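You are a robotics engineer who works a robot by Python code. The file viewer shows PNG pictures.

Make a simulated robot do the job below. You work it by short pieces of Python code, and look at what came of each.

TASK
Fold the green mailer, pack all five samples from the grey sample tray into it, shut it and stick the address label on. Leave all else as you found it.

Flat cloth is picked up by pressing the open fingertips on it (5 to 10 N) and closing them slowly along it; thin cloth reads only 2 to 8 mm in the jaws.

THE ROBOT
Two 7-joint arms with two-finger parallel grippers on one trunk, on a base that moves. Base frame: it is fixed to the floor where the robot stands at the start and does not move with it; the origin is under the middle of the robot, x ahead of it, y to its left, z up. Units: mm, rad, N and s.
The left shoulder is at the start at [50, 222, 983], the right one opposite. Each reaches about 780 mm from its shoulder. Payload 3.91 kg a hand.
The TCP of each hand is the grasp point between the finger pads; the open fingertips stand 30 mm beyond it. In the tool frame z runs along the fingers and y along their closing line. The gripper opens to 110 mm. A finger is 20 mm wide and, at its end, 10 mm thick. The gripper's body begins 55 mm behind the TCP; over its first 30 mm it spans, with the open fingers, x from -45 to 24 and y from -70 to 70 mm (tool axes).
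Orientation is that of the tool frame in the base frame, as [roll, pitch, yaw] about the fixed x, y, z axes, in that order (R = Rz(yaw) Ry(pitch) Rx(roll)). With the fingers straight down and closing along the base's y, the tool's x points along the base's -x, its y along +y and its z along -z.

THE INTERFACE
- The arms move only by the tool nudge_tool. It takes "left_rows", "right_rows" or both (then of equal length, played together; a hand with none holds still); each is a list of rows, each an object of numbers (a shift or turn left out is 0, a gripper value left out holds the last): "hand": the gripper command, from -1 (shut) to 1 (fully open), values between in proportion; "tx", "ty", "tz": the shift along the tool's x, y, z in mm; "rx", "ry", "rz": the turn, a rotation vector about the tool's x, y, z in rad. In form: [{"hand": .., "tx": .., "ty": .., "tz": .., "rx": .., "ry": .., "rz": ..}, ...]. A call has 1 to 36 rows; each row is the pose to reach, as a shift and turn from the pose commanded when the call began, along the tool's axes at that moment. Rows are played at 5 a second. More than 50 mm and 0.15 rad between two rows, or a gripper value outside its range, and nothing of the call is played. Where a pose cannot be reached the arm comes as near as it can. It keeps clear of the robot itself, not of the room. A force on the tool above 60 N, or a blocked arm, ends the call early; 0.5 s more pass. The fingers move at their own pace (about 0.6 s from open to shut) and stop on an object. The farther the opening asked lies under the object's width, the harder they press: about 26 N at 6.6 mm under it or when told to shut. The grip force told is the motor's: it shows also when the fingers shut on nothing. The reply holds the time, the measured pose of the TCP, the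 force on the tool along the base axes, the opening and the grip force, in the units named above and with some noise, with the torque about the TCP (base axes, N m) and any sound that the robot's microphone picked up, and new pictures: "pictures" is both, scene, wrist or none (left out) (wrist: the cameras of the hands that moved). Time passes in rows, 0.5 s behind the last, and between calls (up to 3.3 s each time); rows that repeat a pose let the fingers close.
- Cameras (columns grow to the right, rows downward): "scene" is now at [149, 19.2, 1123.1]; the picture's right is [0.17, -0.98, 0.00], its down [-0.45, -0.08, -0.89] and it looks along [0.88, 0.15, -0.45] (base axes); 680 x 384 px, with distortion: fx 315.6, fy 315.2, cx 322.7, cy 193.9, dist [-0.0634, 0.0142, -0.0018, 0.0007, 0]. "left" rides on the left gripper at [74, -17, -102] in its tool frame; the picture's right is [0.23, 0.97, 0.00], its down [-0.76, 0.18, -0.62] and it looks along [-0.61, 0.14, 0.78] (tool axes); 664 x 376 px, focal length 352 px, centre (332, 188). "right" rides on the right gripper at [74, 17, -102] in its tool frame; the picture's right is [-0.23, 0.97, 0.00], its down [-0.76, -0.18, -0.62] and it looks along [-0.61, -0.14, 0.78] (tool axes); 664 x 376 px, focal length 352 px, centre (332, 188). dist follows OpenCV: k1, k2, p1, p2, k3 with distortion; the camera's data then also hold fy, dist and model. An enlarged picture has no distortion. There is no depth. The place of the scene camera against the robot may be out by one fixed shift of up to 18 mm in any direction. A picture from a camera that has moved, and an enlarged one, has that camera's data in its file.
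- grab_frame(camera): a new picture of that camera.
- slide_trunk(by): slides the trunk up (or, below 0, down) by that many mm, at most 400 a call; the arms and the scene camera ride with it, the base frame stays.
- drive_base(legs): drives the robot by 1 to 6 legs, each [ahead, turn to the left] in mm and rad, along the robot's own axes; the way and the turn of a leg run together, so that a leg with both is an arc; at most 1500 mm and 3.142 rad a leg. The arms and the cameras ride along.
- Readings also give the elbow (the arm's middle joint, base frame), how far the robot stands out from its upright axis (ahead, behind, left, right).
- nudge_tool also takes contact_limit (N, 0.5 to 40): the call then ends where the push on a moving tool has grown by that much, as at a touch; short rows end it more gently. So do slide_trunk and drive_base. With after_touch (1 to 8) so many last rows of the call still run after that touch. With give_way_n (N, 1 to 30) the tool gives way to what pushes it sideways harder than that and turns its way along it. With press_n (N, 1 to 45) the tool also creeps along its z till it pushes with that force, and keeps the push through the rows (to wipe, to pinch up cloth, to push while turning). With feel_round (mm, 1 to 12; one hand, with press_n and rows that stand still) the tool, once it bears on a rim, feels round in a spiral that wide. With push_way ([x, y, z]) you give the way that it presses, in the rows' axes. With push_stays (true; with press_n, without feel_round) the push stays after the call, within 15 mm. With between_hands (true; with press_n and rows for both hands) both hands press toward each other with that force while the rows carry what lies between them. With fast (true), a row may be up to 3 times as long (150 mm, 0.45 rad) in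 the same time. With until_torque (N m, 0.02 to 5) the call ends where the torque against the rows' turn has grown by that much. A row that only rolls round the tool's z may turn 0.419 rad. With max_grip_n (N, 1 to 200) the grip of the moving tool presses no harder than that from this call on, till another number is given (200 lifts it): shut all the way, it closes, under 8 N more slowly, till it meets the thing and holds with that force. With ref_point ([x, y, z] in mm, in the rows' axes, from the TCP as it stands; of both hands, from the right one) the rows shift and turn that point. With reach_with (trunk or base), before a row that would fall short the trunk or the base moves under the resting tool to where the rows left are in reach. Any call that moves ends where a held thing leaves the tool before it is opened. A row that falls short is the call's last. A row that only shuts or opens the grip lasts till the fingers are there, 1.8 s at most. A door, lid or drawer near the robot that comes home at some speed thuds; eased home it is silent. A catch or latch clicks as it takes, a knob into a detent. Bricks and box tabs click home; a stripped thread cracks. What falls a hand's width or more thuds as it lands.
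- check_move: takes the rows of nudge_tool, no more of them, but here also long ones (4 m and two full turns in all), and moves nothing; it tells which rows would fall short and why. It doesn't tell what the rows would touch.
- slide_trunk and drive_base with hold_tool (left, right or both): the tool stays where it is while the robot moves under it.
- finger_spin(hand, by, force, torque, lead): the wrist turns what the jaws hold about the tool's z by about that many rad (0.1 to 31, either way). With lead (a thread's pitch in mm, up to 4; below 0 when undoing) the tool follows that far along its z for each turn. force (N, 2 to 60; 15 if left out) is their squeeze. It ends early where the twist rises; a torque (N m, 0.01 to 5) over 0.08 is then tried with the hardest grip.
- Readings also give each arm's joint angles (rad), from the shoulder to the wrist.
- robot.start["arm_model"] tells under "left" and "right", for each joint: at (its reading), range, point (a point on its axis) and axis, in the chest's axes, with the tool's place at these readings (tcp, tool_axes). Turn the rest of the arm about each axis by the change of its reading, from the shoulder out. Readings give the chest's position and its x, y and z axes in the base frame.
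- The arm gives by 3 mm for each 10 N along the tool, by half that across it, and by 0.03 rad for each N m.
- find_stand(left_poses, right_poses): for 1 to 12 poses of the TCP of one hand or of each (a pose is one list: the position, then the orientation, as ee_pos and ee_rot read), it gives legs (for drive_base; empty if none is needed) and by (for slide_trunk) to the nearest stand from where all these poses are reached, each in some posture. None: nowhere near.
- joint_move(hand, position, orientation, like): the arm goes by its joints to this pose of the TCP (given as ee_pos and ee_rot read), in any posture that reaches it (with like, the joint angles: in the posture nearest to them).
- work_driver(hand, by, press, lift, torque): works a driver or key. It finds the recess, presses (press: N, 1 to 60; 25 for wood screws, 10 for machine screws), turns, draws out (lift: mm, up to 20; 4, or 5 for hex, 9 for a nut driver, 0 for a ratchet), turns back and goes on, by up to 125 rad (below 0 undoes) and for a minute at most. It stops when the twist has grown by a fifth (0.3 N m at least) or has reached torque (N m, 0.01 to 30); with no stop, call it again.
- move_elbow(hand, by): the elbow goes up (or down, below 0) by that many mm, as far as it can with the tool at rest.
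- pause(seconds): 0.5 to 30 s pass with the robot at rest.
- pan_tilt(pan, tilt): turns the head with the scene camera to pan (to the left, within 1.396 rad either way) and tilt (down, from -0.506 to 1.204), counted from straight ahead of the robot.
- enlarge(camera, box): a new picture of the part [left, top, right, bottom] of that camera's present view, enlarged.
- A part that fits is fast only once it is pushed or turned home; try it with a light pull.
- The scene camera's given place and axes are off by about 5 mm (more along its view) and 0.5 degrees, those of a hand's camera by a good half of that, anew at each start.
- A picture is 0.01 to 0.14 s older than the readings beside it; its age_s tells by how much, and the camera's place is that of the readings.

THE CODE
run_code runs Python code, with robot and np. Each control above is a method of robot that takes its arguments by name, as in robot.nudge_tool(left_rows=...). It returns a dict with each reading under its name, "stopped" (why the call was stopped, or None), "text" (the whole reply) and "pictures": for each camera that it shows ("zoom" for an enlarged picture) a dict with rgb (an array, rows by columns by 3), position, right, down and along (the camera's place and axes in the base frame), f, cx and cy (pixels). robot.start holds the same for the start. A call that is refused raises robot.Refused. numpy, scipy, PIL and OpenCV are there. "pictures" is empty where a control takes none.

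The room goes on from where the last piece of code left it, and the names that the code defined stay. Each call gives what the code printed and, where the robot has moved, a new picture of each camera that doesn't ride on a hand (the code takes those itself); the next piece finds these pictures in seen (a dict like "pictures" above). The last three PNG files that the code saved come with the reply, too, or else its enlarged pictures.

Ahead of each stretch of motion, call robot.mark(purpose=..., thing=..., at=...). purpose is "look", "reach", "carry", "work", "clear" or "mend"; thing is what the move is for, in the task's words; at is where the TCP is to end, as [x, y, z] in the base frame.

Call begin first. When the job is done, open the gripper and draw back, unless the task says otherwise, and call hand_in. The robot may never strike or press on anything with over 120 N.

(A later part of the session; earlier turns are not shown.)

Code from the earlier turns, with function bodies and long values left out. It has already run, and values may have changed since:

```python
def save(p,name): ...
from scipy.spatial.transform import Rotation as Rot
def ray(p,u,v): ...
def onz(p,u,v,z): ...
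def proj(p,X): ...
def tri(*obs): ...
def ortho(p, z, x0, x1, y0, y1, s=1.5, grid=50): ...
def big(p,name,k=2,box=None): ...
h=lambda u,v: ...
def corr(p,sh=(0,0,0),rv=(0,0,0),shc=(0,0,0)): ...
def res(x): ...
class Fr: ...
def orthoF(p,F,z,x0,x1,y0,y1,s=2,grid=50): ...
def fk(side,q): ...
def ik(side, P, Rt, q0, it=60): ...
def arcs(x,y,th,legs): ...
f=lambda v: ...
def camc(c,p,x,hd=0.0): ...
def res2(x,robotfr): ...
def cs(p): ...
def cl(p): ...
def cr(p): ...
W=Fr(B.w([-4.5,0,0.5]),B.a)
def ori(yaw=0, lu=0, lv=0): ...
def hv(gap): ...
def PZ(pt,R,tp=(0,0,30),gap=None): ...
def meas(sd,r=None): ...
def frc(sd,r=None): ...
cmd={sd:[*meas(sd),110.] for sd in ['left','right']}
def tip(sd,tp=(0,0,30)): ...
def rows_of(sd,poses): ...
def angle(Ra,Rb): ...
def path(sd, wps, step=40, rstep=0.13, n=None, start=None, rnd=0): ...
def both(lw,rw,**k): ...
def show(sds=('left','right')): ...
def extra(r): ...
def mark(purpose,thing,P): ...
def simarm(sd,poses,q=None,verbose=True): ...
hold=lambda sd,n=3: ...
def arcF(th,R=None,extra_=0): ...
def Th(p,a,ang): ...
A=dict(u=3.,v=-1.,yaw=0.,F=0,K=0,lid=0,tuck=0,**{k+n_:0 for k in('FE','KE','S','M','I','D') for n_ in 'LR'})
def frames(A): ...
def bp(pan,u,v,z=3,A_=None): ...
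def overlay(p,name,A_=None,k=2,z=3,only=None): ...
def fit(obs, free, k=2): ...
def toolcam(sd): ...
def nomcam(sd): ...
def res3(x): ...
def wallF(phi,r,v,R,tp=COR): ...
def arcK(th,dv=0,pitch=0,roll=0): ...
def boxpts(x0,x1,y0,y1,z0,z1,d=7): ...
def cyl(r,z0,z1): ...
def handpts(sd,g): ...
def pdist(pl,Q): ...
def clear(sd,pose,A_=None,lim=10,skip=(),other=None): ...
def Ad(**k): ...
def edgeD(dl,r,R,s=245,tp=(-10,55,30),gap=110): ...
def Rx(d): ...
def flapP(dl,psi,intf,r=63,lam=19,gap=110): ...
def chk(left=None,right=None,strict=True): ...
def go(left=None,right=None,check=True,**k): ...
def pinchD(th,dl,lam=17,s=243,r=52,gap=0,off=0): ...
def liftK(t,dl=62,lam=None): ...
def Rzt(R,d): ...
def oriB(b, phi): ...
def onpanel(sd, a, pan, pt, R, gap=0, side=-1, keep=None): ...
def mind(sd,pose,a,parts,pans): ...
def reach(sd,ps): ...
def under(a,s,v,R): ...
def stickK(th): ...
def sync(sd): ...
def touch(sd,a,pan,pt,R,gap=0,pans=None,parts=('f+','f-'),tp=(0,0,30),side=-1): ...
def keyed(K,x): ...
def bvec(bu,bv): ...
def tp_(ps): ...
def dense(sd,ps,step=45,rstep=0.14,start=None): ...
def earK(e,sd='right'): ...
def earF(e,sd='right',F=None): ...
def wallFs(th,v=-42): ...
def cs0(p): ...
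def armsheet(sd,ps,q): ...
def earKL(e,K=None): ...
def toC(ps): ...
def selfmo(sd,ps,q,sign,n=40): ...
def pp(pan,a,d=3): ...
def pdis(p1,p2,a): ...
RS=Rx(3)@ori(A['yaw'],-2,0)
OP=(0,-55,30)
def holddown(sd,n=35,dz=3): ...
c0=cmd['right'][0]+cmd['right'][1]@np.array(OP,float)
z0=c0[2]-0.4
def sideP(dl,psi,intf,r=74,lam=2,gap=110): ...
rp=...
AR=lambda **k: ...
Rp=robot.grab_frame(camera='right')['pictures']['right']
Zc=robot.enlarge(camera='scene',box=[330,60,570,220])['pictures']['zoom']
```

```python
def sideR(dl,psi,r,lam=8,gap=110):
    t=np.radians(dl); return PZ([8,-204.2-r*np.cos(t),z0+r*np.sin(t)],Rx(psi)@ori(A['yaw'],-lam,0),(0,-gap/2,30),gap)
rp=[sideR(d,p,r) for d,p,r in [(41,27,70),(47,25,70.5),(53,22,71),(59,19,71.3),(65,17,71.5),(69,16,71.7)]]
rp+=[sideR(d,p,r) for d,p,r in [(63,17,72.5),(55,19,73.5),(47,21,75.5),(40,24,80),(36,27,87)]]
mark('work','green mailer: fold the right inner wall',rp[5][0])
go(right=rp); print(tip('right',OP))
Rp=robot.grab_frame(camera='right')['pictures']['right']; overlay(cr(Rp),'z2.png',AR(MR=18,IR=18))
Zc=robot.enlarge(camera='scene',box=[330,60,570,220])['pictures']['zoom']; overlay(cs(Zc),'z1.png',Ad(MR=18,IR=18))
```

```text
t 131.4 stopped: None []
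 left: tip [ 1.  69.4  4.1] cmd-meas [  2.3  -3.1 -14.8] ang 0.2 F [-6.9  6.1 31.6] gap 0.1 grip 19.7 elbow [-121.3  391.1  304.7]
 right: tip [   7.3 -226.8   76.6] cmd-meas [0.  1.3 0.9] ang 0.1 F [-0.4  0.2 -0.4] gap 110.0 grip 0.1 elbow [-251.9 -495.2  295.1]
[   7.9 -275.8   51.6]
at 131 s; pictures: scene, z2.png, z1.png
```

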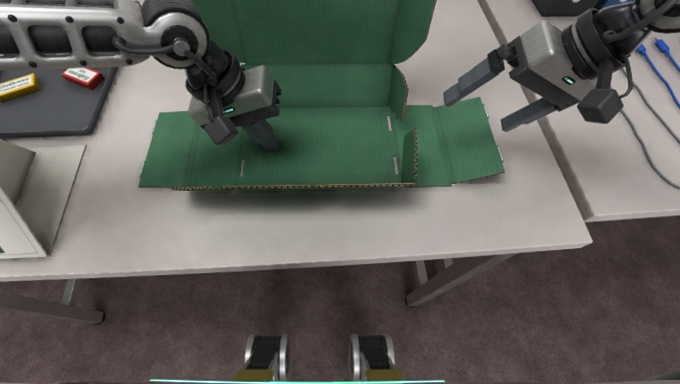

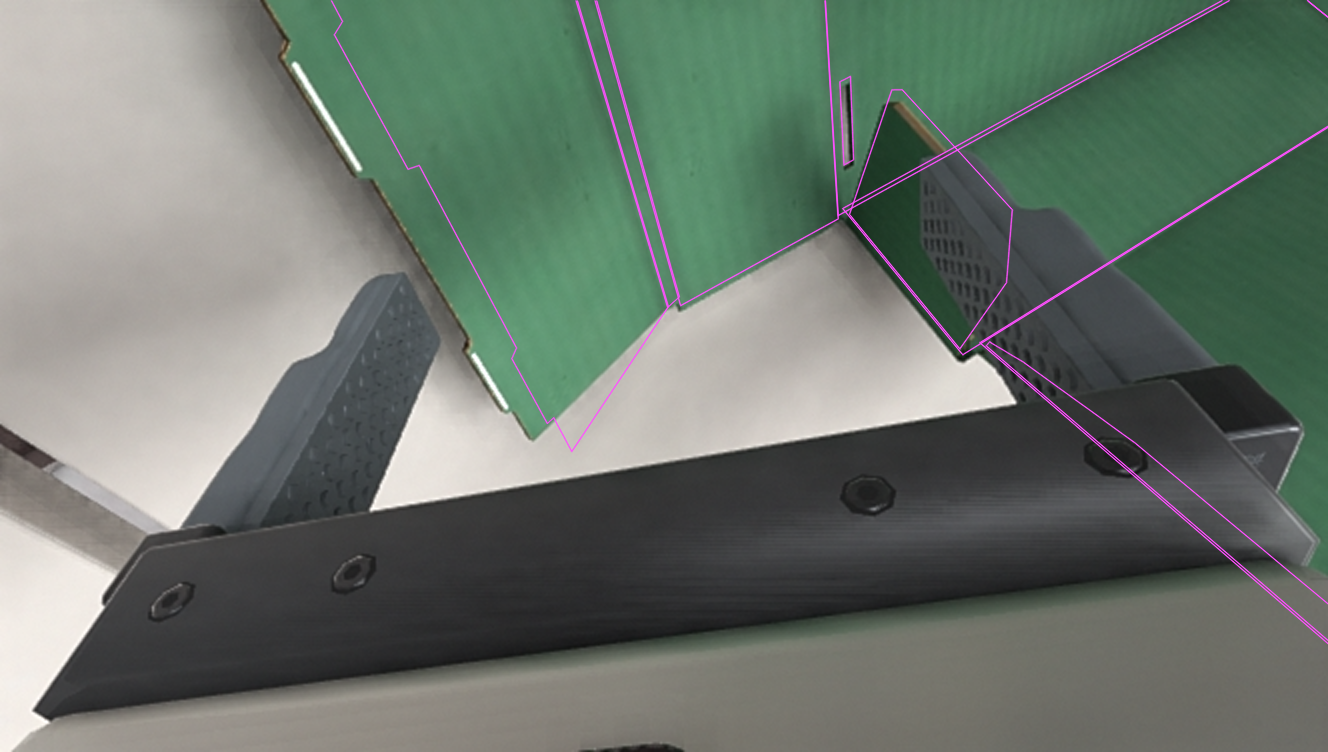

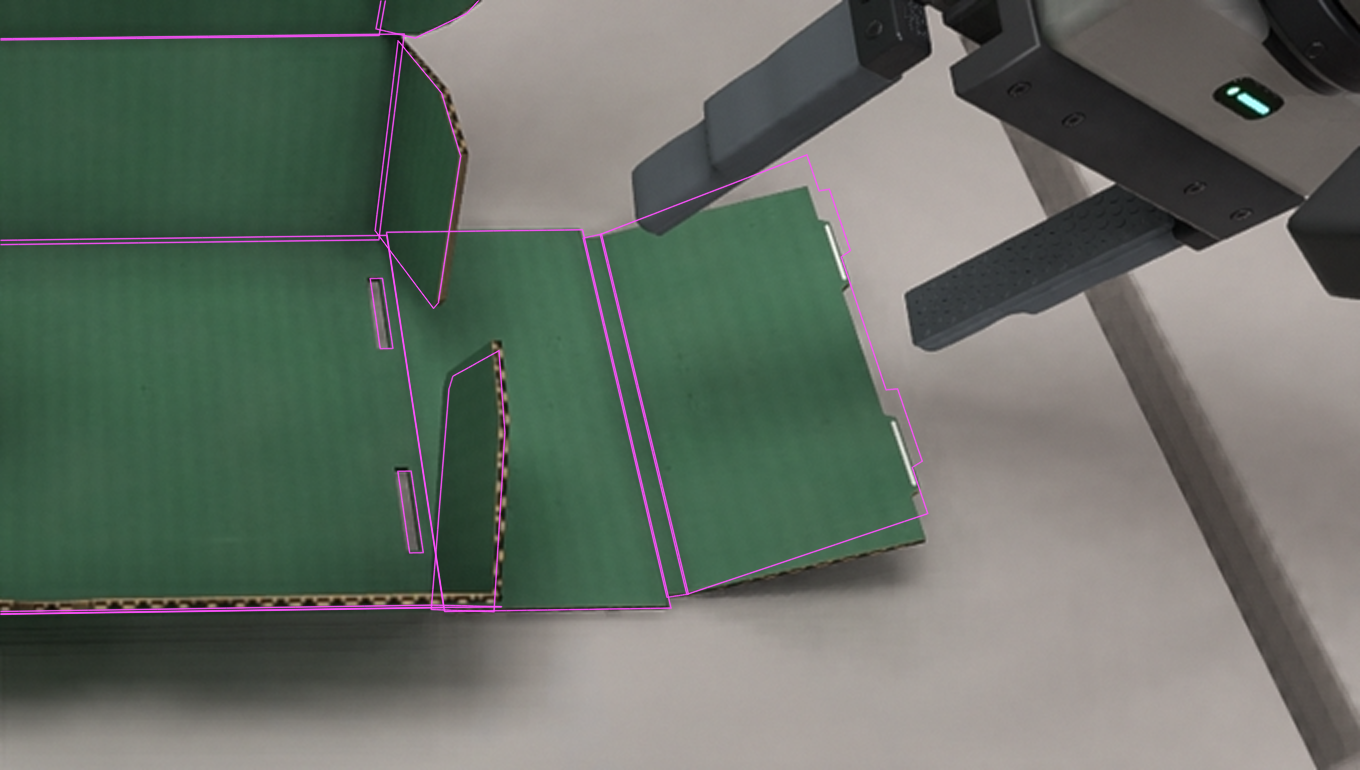

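```python
def sideS(sd,S,m,r=56,gap=0,psi=None,lam=None,u=0,AA=None):
    s_=1 if sd=='right' else -1; n_='R' if sd=='right' else 'L'; be=S+m
    psi=np.interp(be,[22,60,100,150,170,185],[44,36,26,10,0,-8]) if psi is None else psi
    lam=np.interp(be,[22,100,160],[8,12,20]) if lam is None else lam
    a=(AA or AR)(**{'S'+n_:S,'M'+n_:m/2,'I'+n_:m/2}); R=Rot.from_euler('z',a['yaw'],degrees=True).as_matrix()@Rx(s_*psi)@ori(0,-lam,0)
    fin='f+' if sd=='right' else 'f-'
    return touch(sd,a,'I'+n_,(u,-s_*(205+r)),R,gap,parts=(fin,) if gap>0 else ('f+','f-'),tp=(0,s_*(gap/2+5),30)),a
SM=[(0,23,62),(0,32,60),(1,42,58),(6,52,57),(15,58,56),(26,62,56),(38,65,56),(50,67,56),(61,68,56)]
SW=[sideS('right',*x_) for x_ in SM]
for x_,(ps,a) in zip(SM,SW): print(x_,tp_(ps),round(reach('right',ps)),clear('right',ps,a,lim=8,skip=(('f+','IR'),),other=cmd['left']))
P,R,g=SW[0][0]
app=path('right',[PZ([7,-283,54],Rx(33)@ori(A['yaw'],-8,0),(0,-30,30),60),PZ([7,-296,44],Rx(40)@ori(A['yaw'],-8,0),(0,-5,30),10),(P+[0,-10,1],R,0)],step=16,rnd=0.5)
for p in app: print(tp_(p),round(p[2]),clear('right',p,AR(MR=11,IR=11),lim=6))
rp=app+dense('right',[s[0] for s in SW],start=app[-1]); print(len(rp),chk(right=rp,strict=False))
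```

```text
(0, 23, 62) [   8.1 -270.7   13.7] 431 ['f--table 6']
(0, 32, 60) [   8.  -265.5   23.4] 419 []
(1, 42, 58) [   7.9 -257.3   35.6] 405 []
(6, 52, 57) [   7.8 -244.4   54.4] 385 []
(15, 58, 56) [   7.6 -228.8   73.8] 366 []
(26, 62, 56) [   7.4 -208.8   92.3] 349 []
(38, 65, 56) [   7.1 -184.7  106.5] 335 ['f--IR 8']
(50, 67, 56) [   6.8 -159.4  115.1] 322 ['f--IR 7']
(61, 68, 56) [   6.5 -136.   118. ] 316 ['f--IR 6']
[   7.1 -238.5   74.5] 90 []
[   6.8 -251.6   71.6] 70 []
[   6.7 -263.6   66.4] 52 []
[   6.8 -274.7   58.9] 35 []
[   6.9 -285.8   51.5] 19 []
[   7.2 -289.9   41.4] 8 []
[   7.6 -285.4   28.1] 4 ['f+-IR 6']
[   8.1 -280.7   14.7] 0 ['f+-IR 5']
17 True
at 131 s; pictures: scene
```

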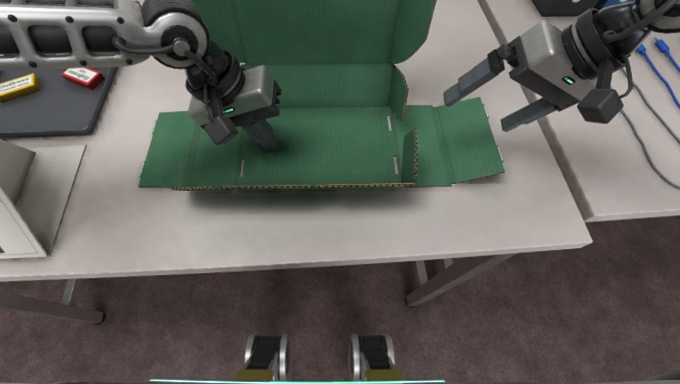

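```python
app=path('right',[PZ([7,-285,54],Rx(33)@ori(A['yaw'],-8,0),(0,-30,30),60),PZ([7,-301,42],Rx(40)@ori(A['yaw'],-8,0),(0,-4,30),8),(P+[0,-14,1],R,0)],step=16,rnd=0.5)
rp=app+dense('right',[s[0] for s in SW],start=app[-1])
mark('work','green mailer: raise the right side wall',rp[-1][0])
go(right=rp+[rp[-1]]*2)
Rp=robot.grab_frame(camera='right')['pictures']['right']; overlay(cr(Rp),'z2.png',SW[-1][1])
Zc=robot.enlarge(camera='scene',box=[280,20,560,210])['pictures']['zoom']; overlay(cs(Zc),'z1.png',Ad(SR=61,MR=34,IR=34))
```

```text
t 135.6 stopped: None []
 left: tip [ 1.2 69.3  4.1] cmd-meas [  2.1  -3.  -14.8] ang 0.2 F [-7.6  6.4 33.7] gap 0.1 grip 20.1 elbow [-121.3  391.1  304.7]
 right: tip [   6.9 -139.5  117.6] cmd-meas [-0.2  3.5  0.5] ang 0.3 F [-0.3 -1.9  2.2] gap 0.0 grip 18.6 elbow [-186.4 -417.4  185.8]
at 136 s; pictures: scene, z2.png, z1.png
```

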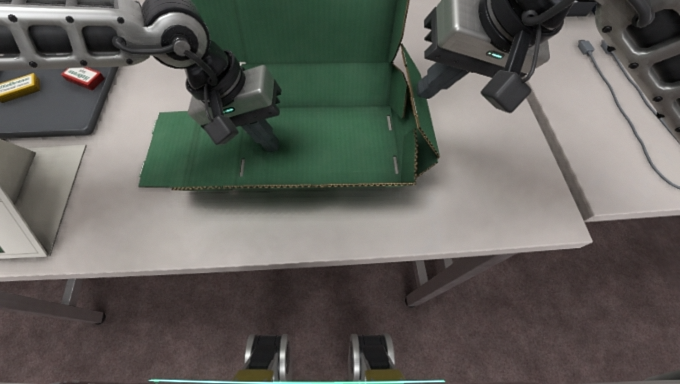

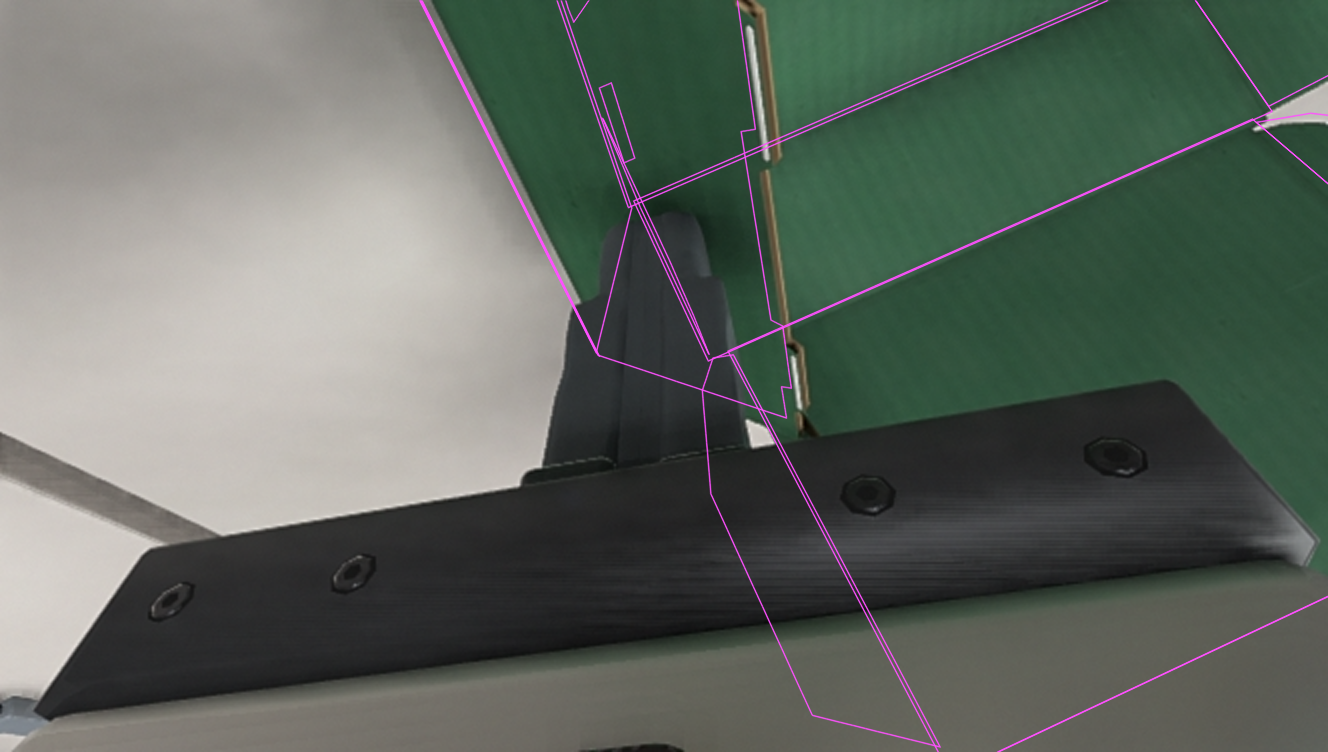

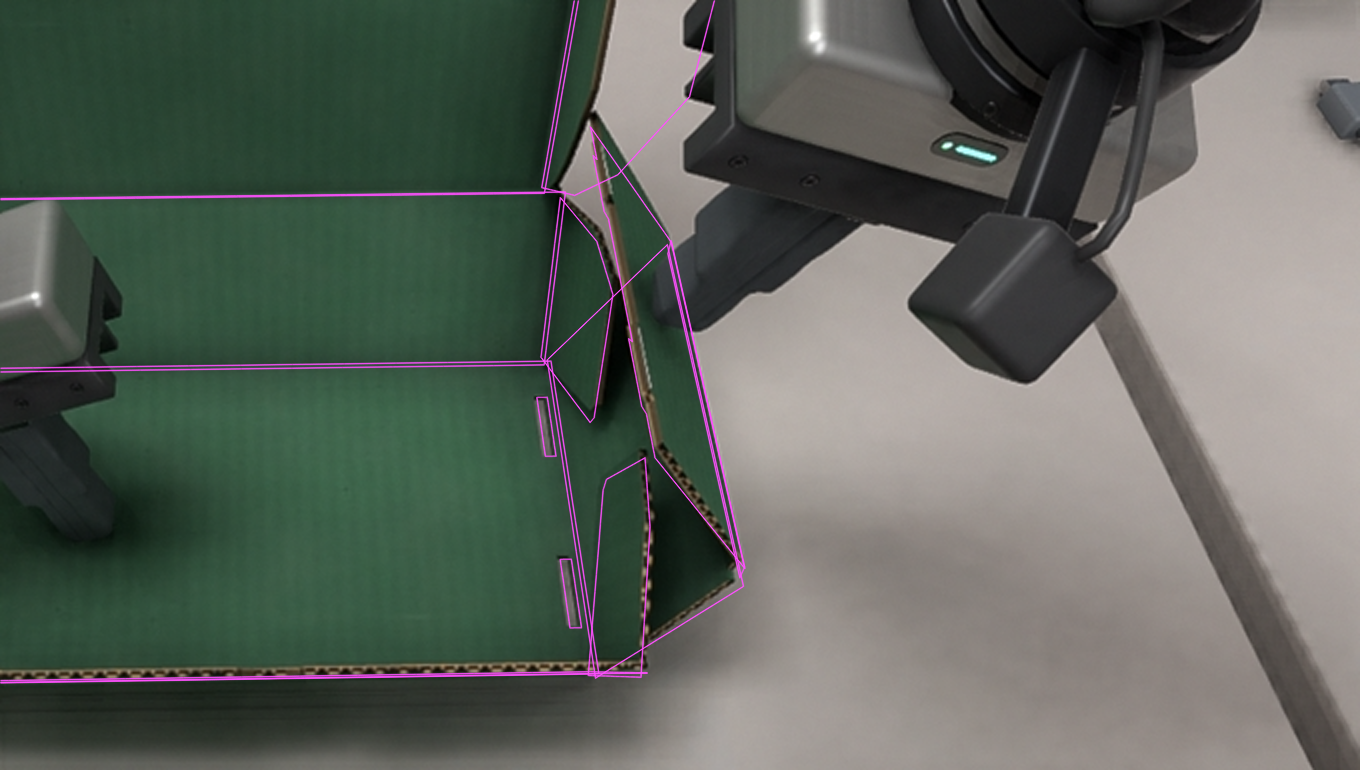

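```python
A['DR']=90
SM=[(69,65,56),(77,63,56),(84,62,56),(89,63,56),(90,70,56),(90,78,56)]
SW=[sideS('right',*x_) for x_ in SM]
for x_,(ps,a) in zip(SM,SW): print(x_,tp_(ps),round(reach('right',ps)),clear('right',ps,a,lim=8,skip=(('f+','IR'),('f-','IR')),other=cmd['left']))
rp=dense('right',[s[0] for s in SW])
mark('work','green mailer: fold the right inner wall over the ears',rp[-1][0])
go(right=rp+[rp[-1]]*2)
Rp=robot.grab_frame(camera='right')['pictures']['right']; overlay(cr(Rp),'z2.png',SW[-1][1],only=['IR','SR','base'])
Zc=robot.enlarge(camera='scene',box=[280,20,560,210])['pictures']['zoom']; big(Zc,'z1.png')
Lp=robot.grab_frame(camera='left')['pictures']['left']; big(Lp,'z3.png')
```

```text
(69, 65, 56) [   6.4 -122.   119.5] 316 []
(77, 63, 56) [   6.2 -106.9  118.6] 316 []
(84, 62, 56) [  6.1 -93.4 115.6] 318 []
(89, 63, 56) [  5.9 -82.9 111.1] 321 []
(90, 70, 56) [  5.9 -77.2 104.3] 325 []
(90, 78, 56) [  5.8 -73.8  96.8] 332 []
t 137.3 stopped: None []
 left: tip [ 1.2 69.3  4.1] cmd-meas [  2.1  -3.  -14.8] ang 0.2 F [-6.2  5.8 33.1] gap 0.1 grip 20.8 elbow [-121.3  391.1  304.7]
 right: tip [  5.9 -72.4  99.7] cmd-meas [ 0.1 -1.1 -2.8] ang 0.7 F [0.4 1.6 7.9] gap 0.0 grip 18.9 elbow [-119.1 -347.7  218.5]
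at 137 s; pictures: scene, z2.png, z1.png, z3.png
```

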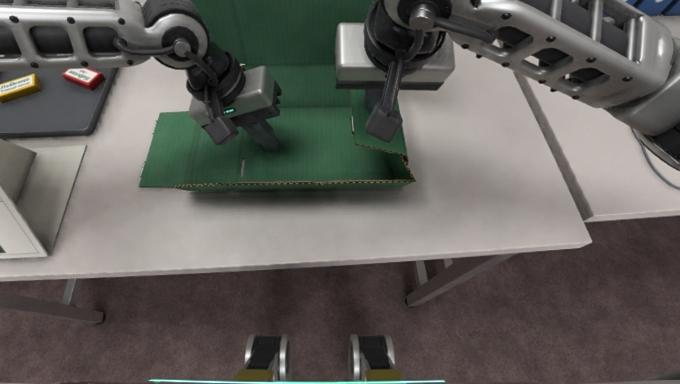

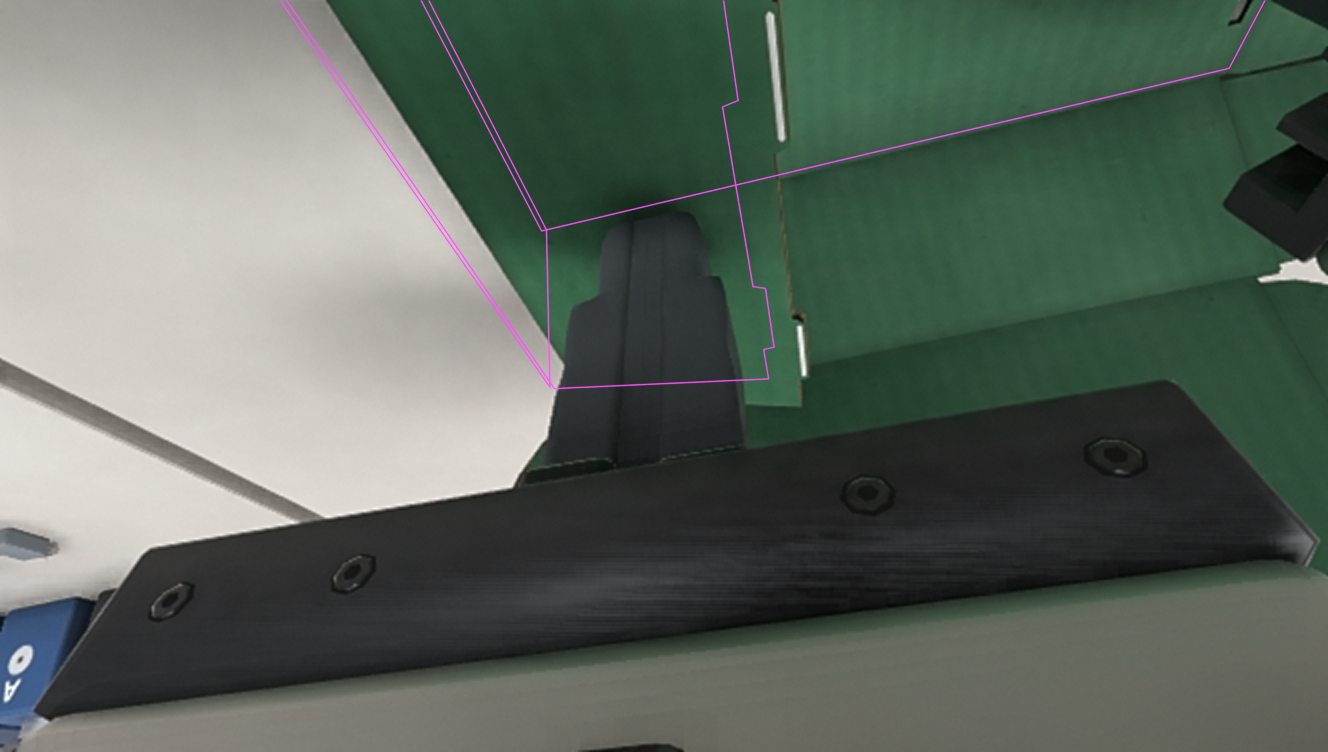

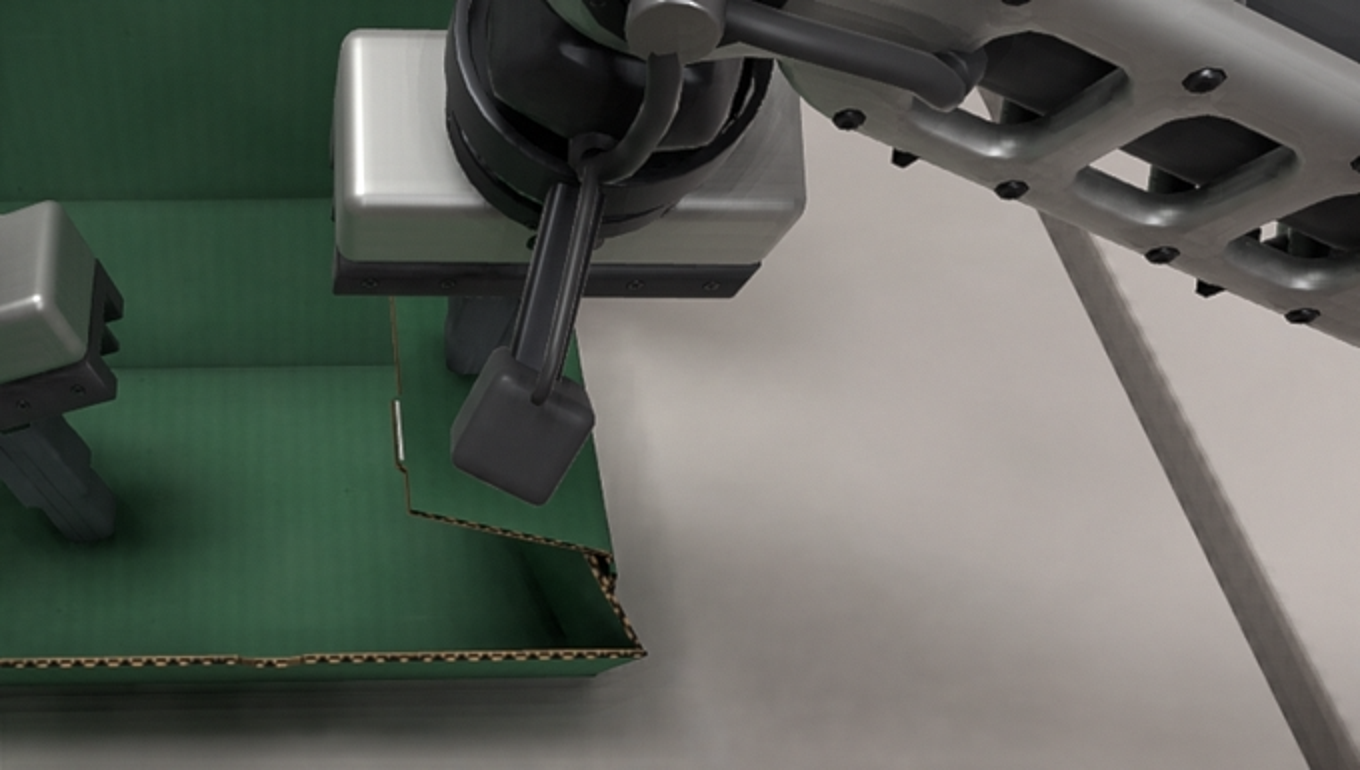

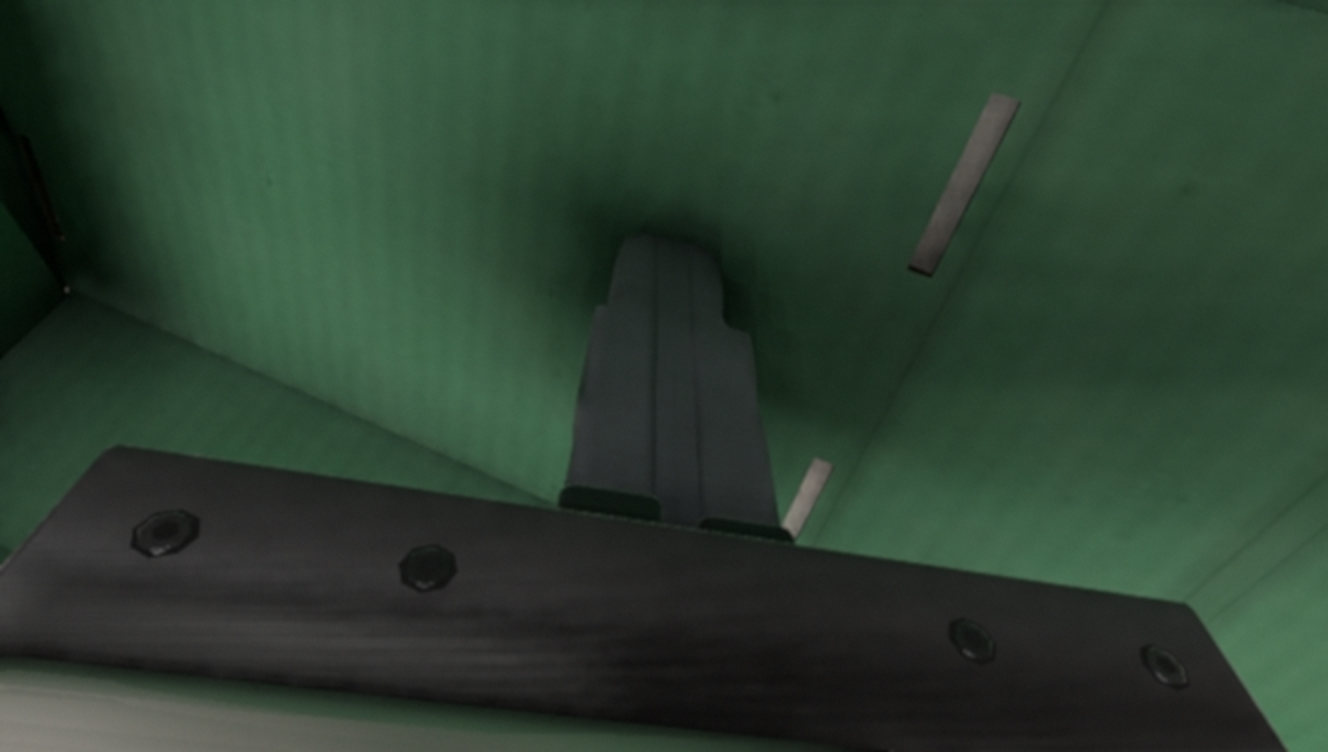

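```python
Ze=robot.enlarge(camera='scene',box=[340,125,440,200])['pictures']['zoom']; big(Ze,'z1.png')
A.update(SR=95,MR=35,IR=35,F=68,FER=100)
z=cs(Zc); r_=cr(Rp); r_['position']=r_['position']+W.R@np.array([-1.5,3.5,0])
fit([(z,'IR',(-72.5,-275.5,0),(410,511)),(z,'IR',(-76,-205,0),(611,550)),(z,'F',(-150.5,-122.5,1.5),(643,654)),(z,'K',(151,0,3),(213,200)),(r_,'IR',(72.5,-275.5,0),(801,406)),(r_,'IR',(-27,-275.5,0),(777,153)),(r_,'IR',(27,-275.5,0),(793,318))],['SR','MR','IR','F'])
overlay(cs(Ze),'z2.png'); overlay(r_,'z3.png')
```

```text
{'SR': 101.0, 'MR': 0.0, 'IR': 58.6, 'F': 67.3} res [ 1.  -3.8 -2.   2.2  1.4 -0.1 25.4 -1.4  0.   2.1 -1.3 -5.2 -0.4  1.4]
at 137 s; pictures: z1.png, z2.png, z3.png
```

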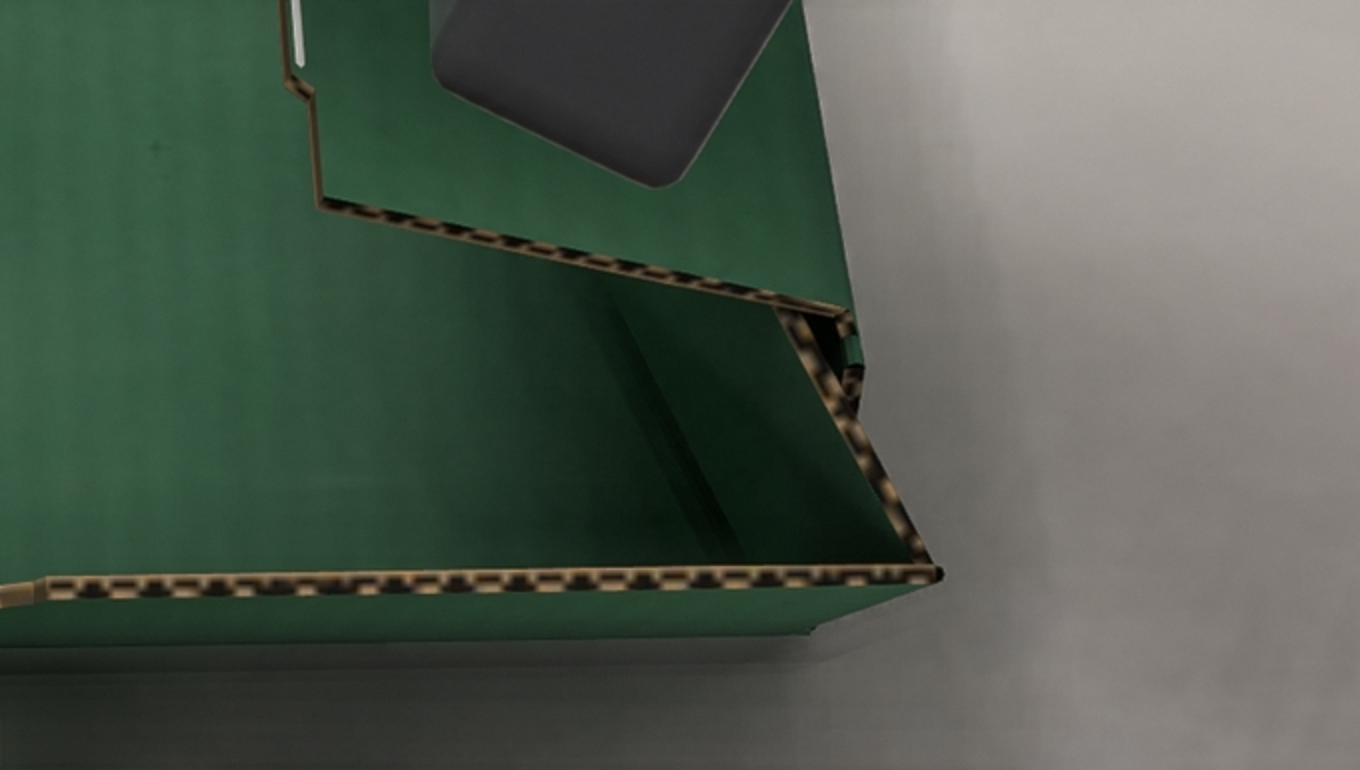

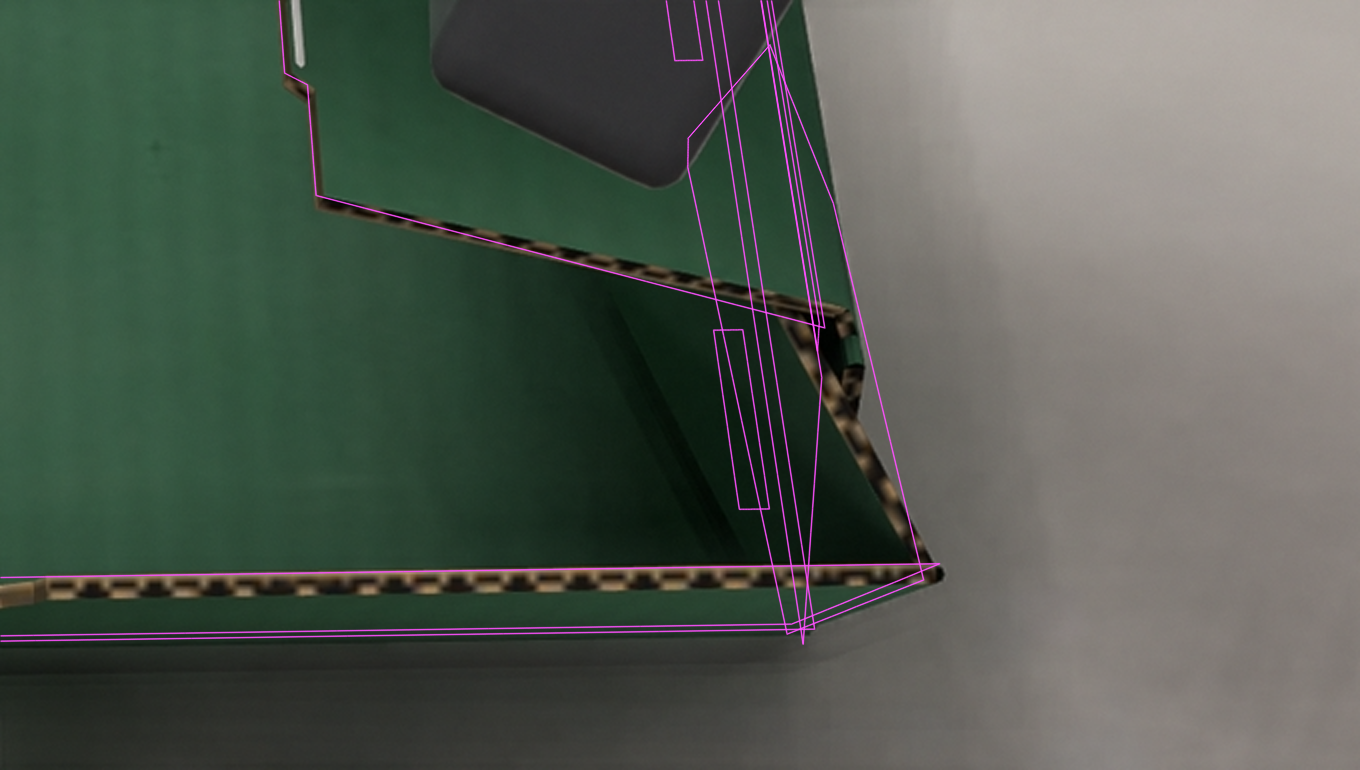

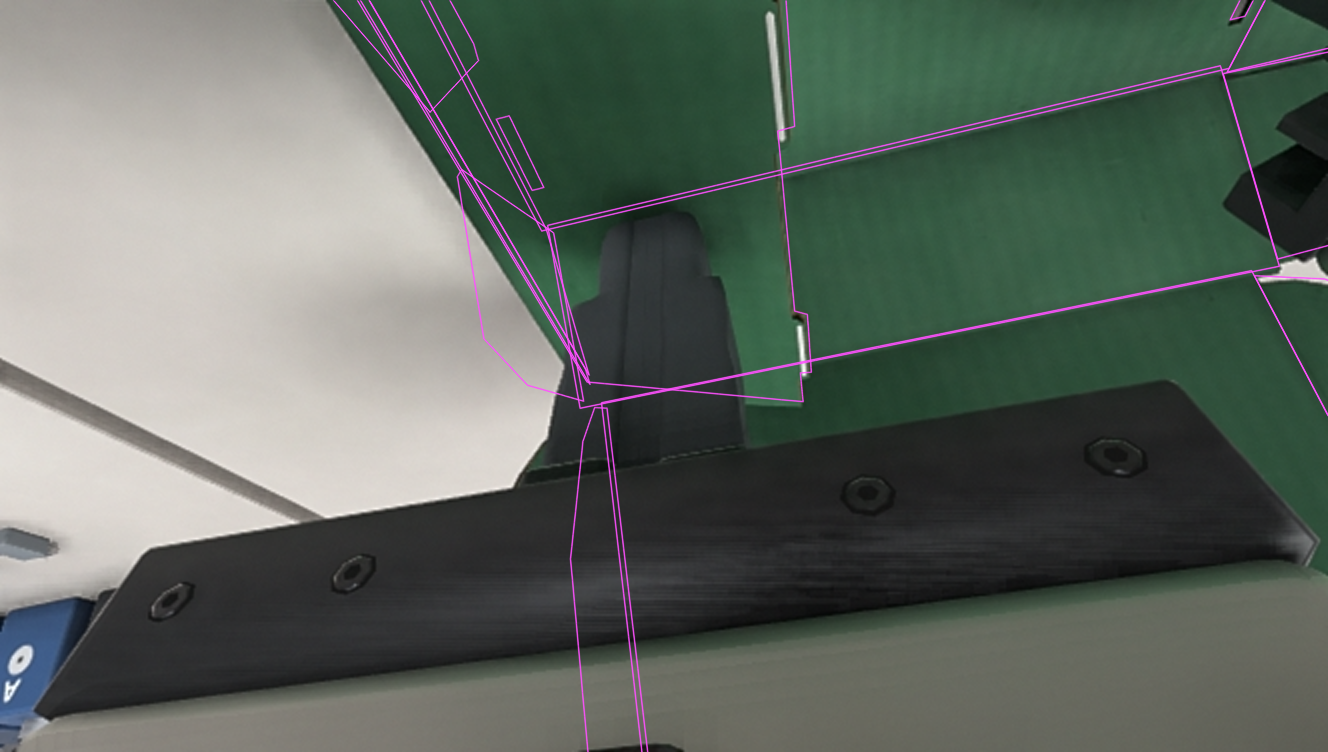

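```python
def sideS(sd,S,M,I,r=51,gap=0,psi=None,lam=None,u=0,AA=None):
    s_=1 if sd=='right' else -1; n_='R' if sd=='right' else 'L'; be=S+M+I
    psi=np.interp(be,[22,60,100,150,170,185],[44,36,26,10,0,-8]) if psi is None else psi
    lam=np.interp(be,[22,100,160],[8,12,20]) if lam is None else lam
    a=(AA or AR)(**{'S'+n_:S,'M'+n_:M,'I'+n_:I}); R=Rot.from_euler('z',a['yaw'],degrees=True).as_matrix()@Rx(s_*psi)@ori(0,-lam,0)
    fin='f+' if sd=='right' else 'f-'
    return touch(sd,a,'I'+n_,(u,-s_*(205+r)),R,gap,parts=(fin,) if gap>0 else ('f+','f-'),tp=(0,s_*(gap/2+5),30)),a
print(tp_(sideS('right',99,0,60,psi=1)[0]),tip('right'))
SM=[(96,0,55),(91,0,50),(86,0,48),(84,0,50)]
SW=[sideS('right',*x_,psi=p_,lam=20) for x_,p_ in zip(SM,(3,6,8,8))]
for s_ in SW: print(tp_(s_[0]))
rp=dense('right',[s[0] for s in SW])
mark('mend','green mailer: let the ears spring back out',rp[-1][0])
go(right=rp+[rp[-1]]*2)
Ze=robot.enlarge(camera='scene',box=[330,40,500,200])['pictures']['zoom']; big(Ze,'z1.png')
Rp=robot.grab_frame(camera='right')['pictures']['right']; overlay(cr(Rp),'z2.png',SW[-1][1],only=['IR','SR','MR','base'])
```

```text
[  5.8 -73.7 104.2] [  5.9 -72.4  99.7]
[  5.9 -81.8 110.9]
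[  6.1 -94.9 118.1]
[   6.2 -106.8  121.8]
[   6.2 -109.6  121.6]
t 138.7 stopped: None []
 left: tip [ 1.1 69.6  5. ] cmd-meas [  2.2  -3.3 -15.7] ang 0.2 F [-6.4  6.  32.4] gap 0.1 grip 20.1 elbow [-124.5  391.6  298.6]
 right: tip [   5.4 -110.7  120.8] cmd-meas [0.9 1.3 0.8] ang 0.3 F [ 0.1 -0.3  1.8] gap 0.0 grip 19.3 elbow [-147.6 -406.8  240.1]
at 139 s; pictures: scene, z1.png, z2.png
```

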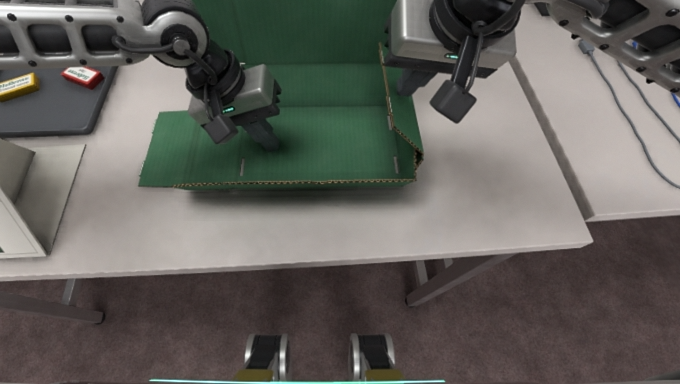

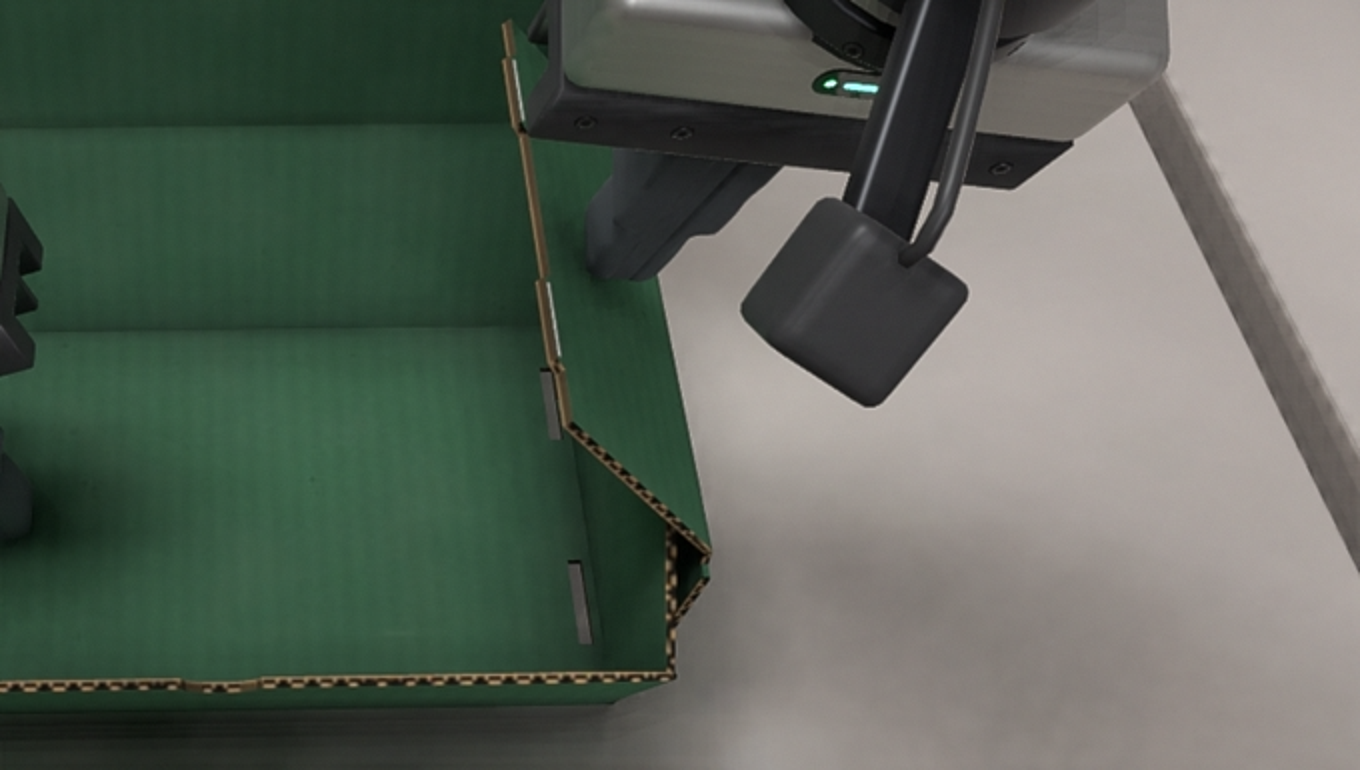

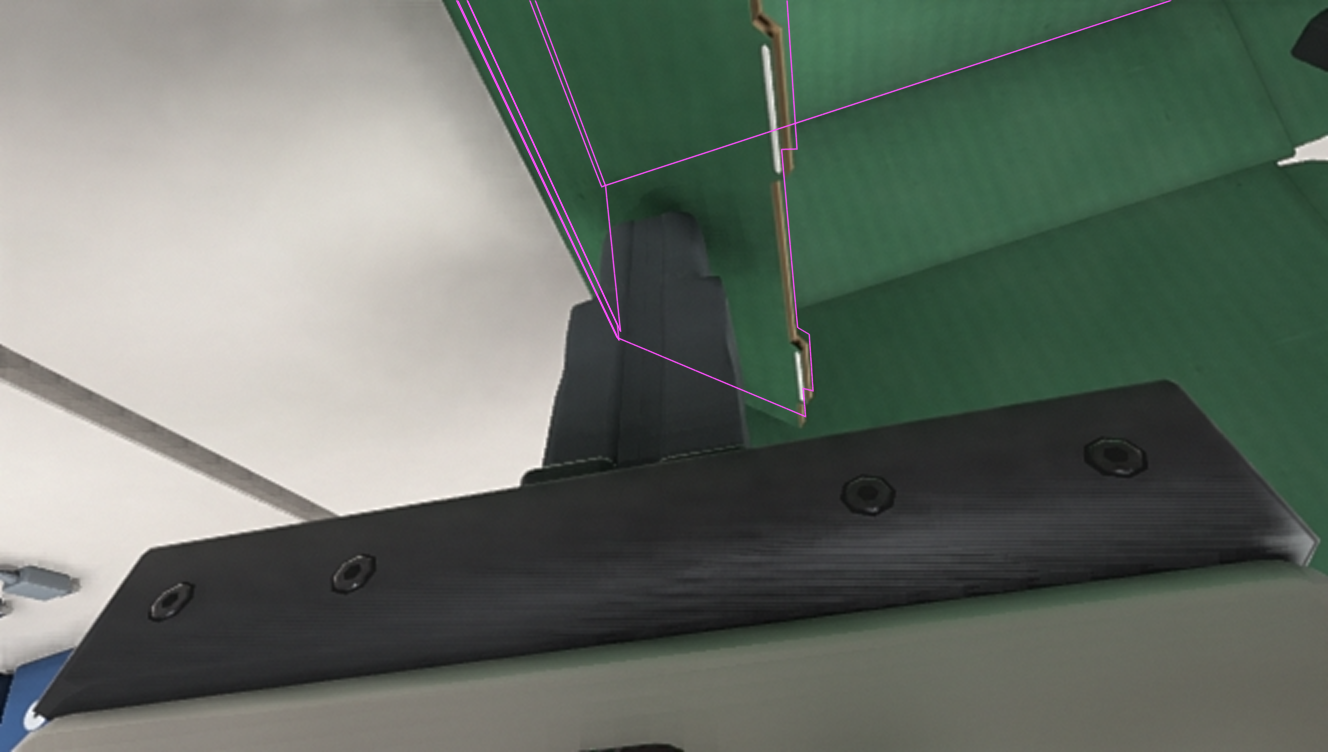

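```python
SM=[(84,0,57),(84,0,65),(84,0,73),(84,0,81),(84.5,1,88),(85,2,93)]
SW=[sideS('right',*x_,r=52,psi=p_,lam=20) for x_,p_ in zip(SM,(7,5,3,0,-3,-6))]
for s_ in SW: print(tp_(s_[0]),clear('right',s_[0],s_[1],lim=5,skip=(('f+','IR'),('f-','IR')),other=cmd['left']))
rp=dense('right',[s[0] for s in SW])
mark('work','green mailer: fold the right inner wall over the ears',rp[-1][0])
go(right=rp+[rp[-1]]*2)
Ze=robot.enlarge(camera='scene',box=[300,40,470,200])['pictures']['zoom']; big(Ze,'z1.png')
Rp=robot.grab_frame(camera='right')['pictures']['right']; overlay(cr(Rp),'z2.png',SW[-1][1],only=['IR','SR','MR','base'])
```

```text
[   6.2 -103.8  118.2] []
[  6.1 -98.7 112.7] []
[  6.1 -94.4 106.5] []
[  6.  -91.2  99.9] []
[  6.  -88.   92.5] []
[  6.  -86.2  86.7] []
t 140.4 stopped: None []
 left: tip [ 1.2 69.6  4.9] cmd-meas [  2.3  -3.5 -15.6] ang 0.4 F [-4.2  4.6 32.8] gap 0.1 grip 20.3 elbow [-124.5  391.6  298.6]
 right: tip [  4.9 -79.9  99.9] cmd-meas [  1.7  -5.4 -13. ] ang 2.1 F [-1.   9.8 26. ] gap 0.0 grip 19.1 elbow [-105.8 -347.9  245.5]
at 141 s; pictures: scene, z1.png, z2.png
```

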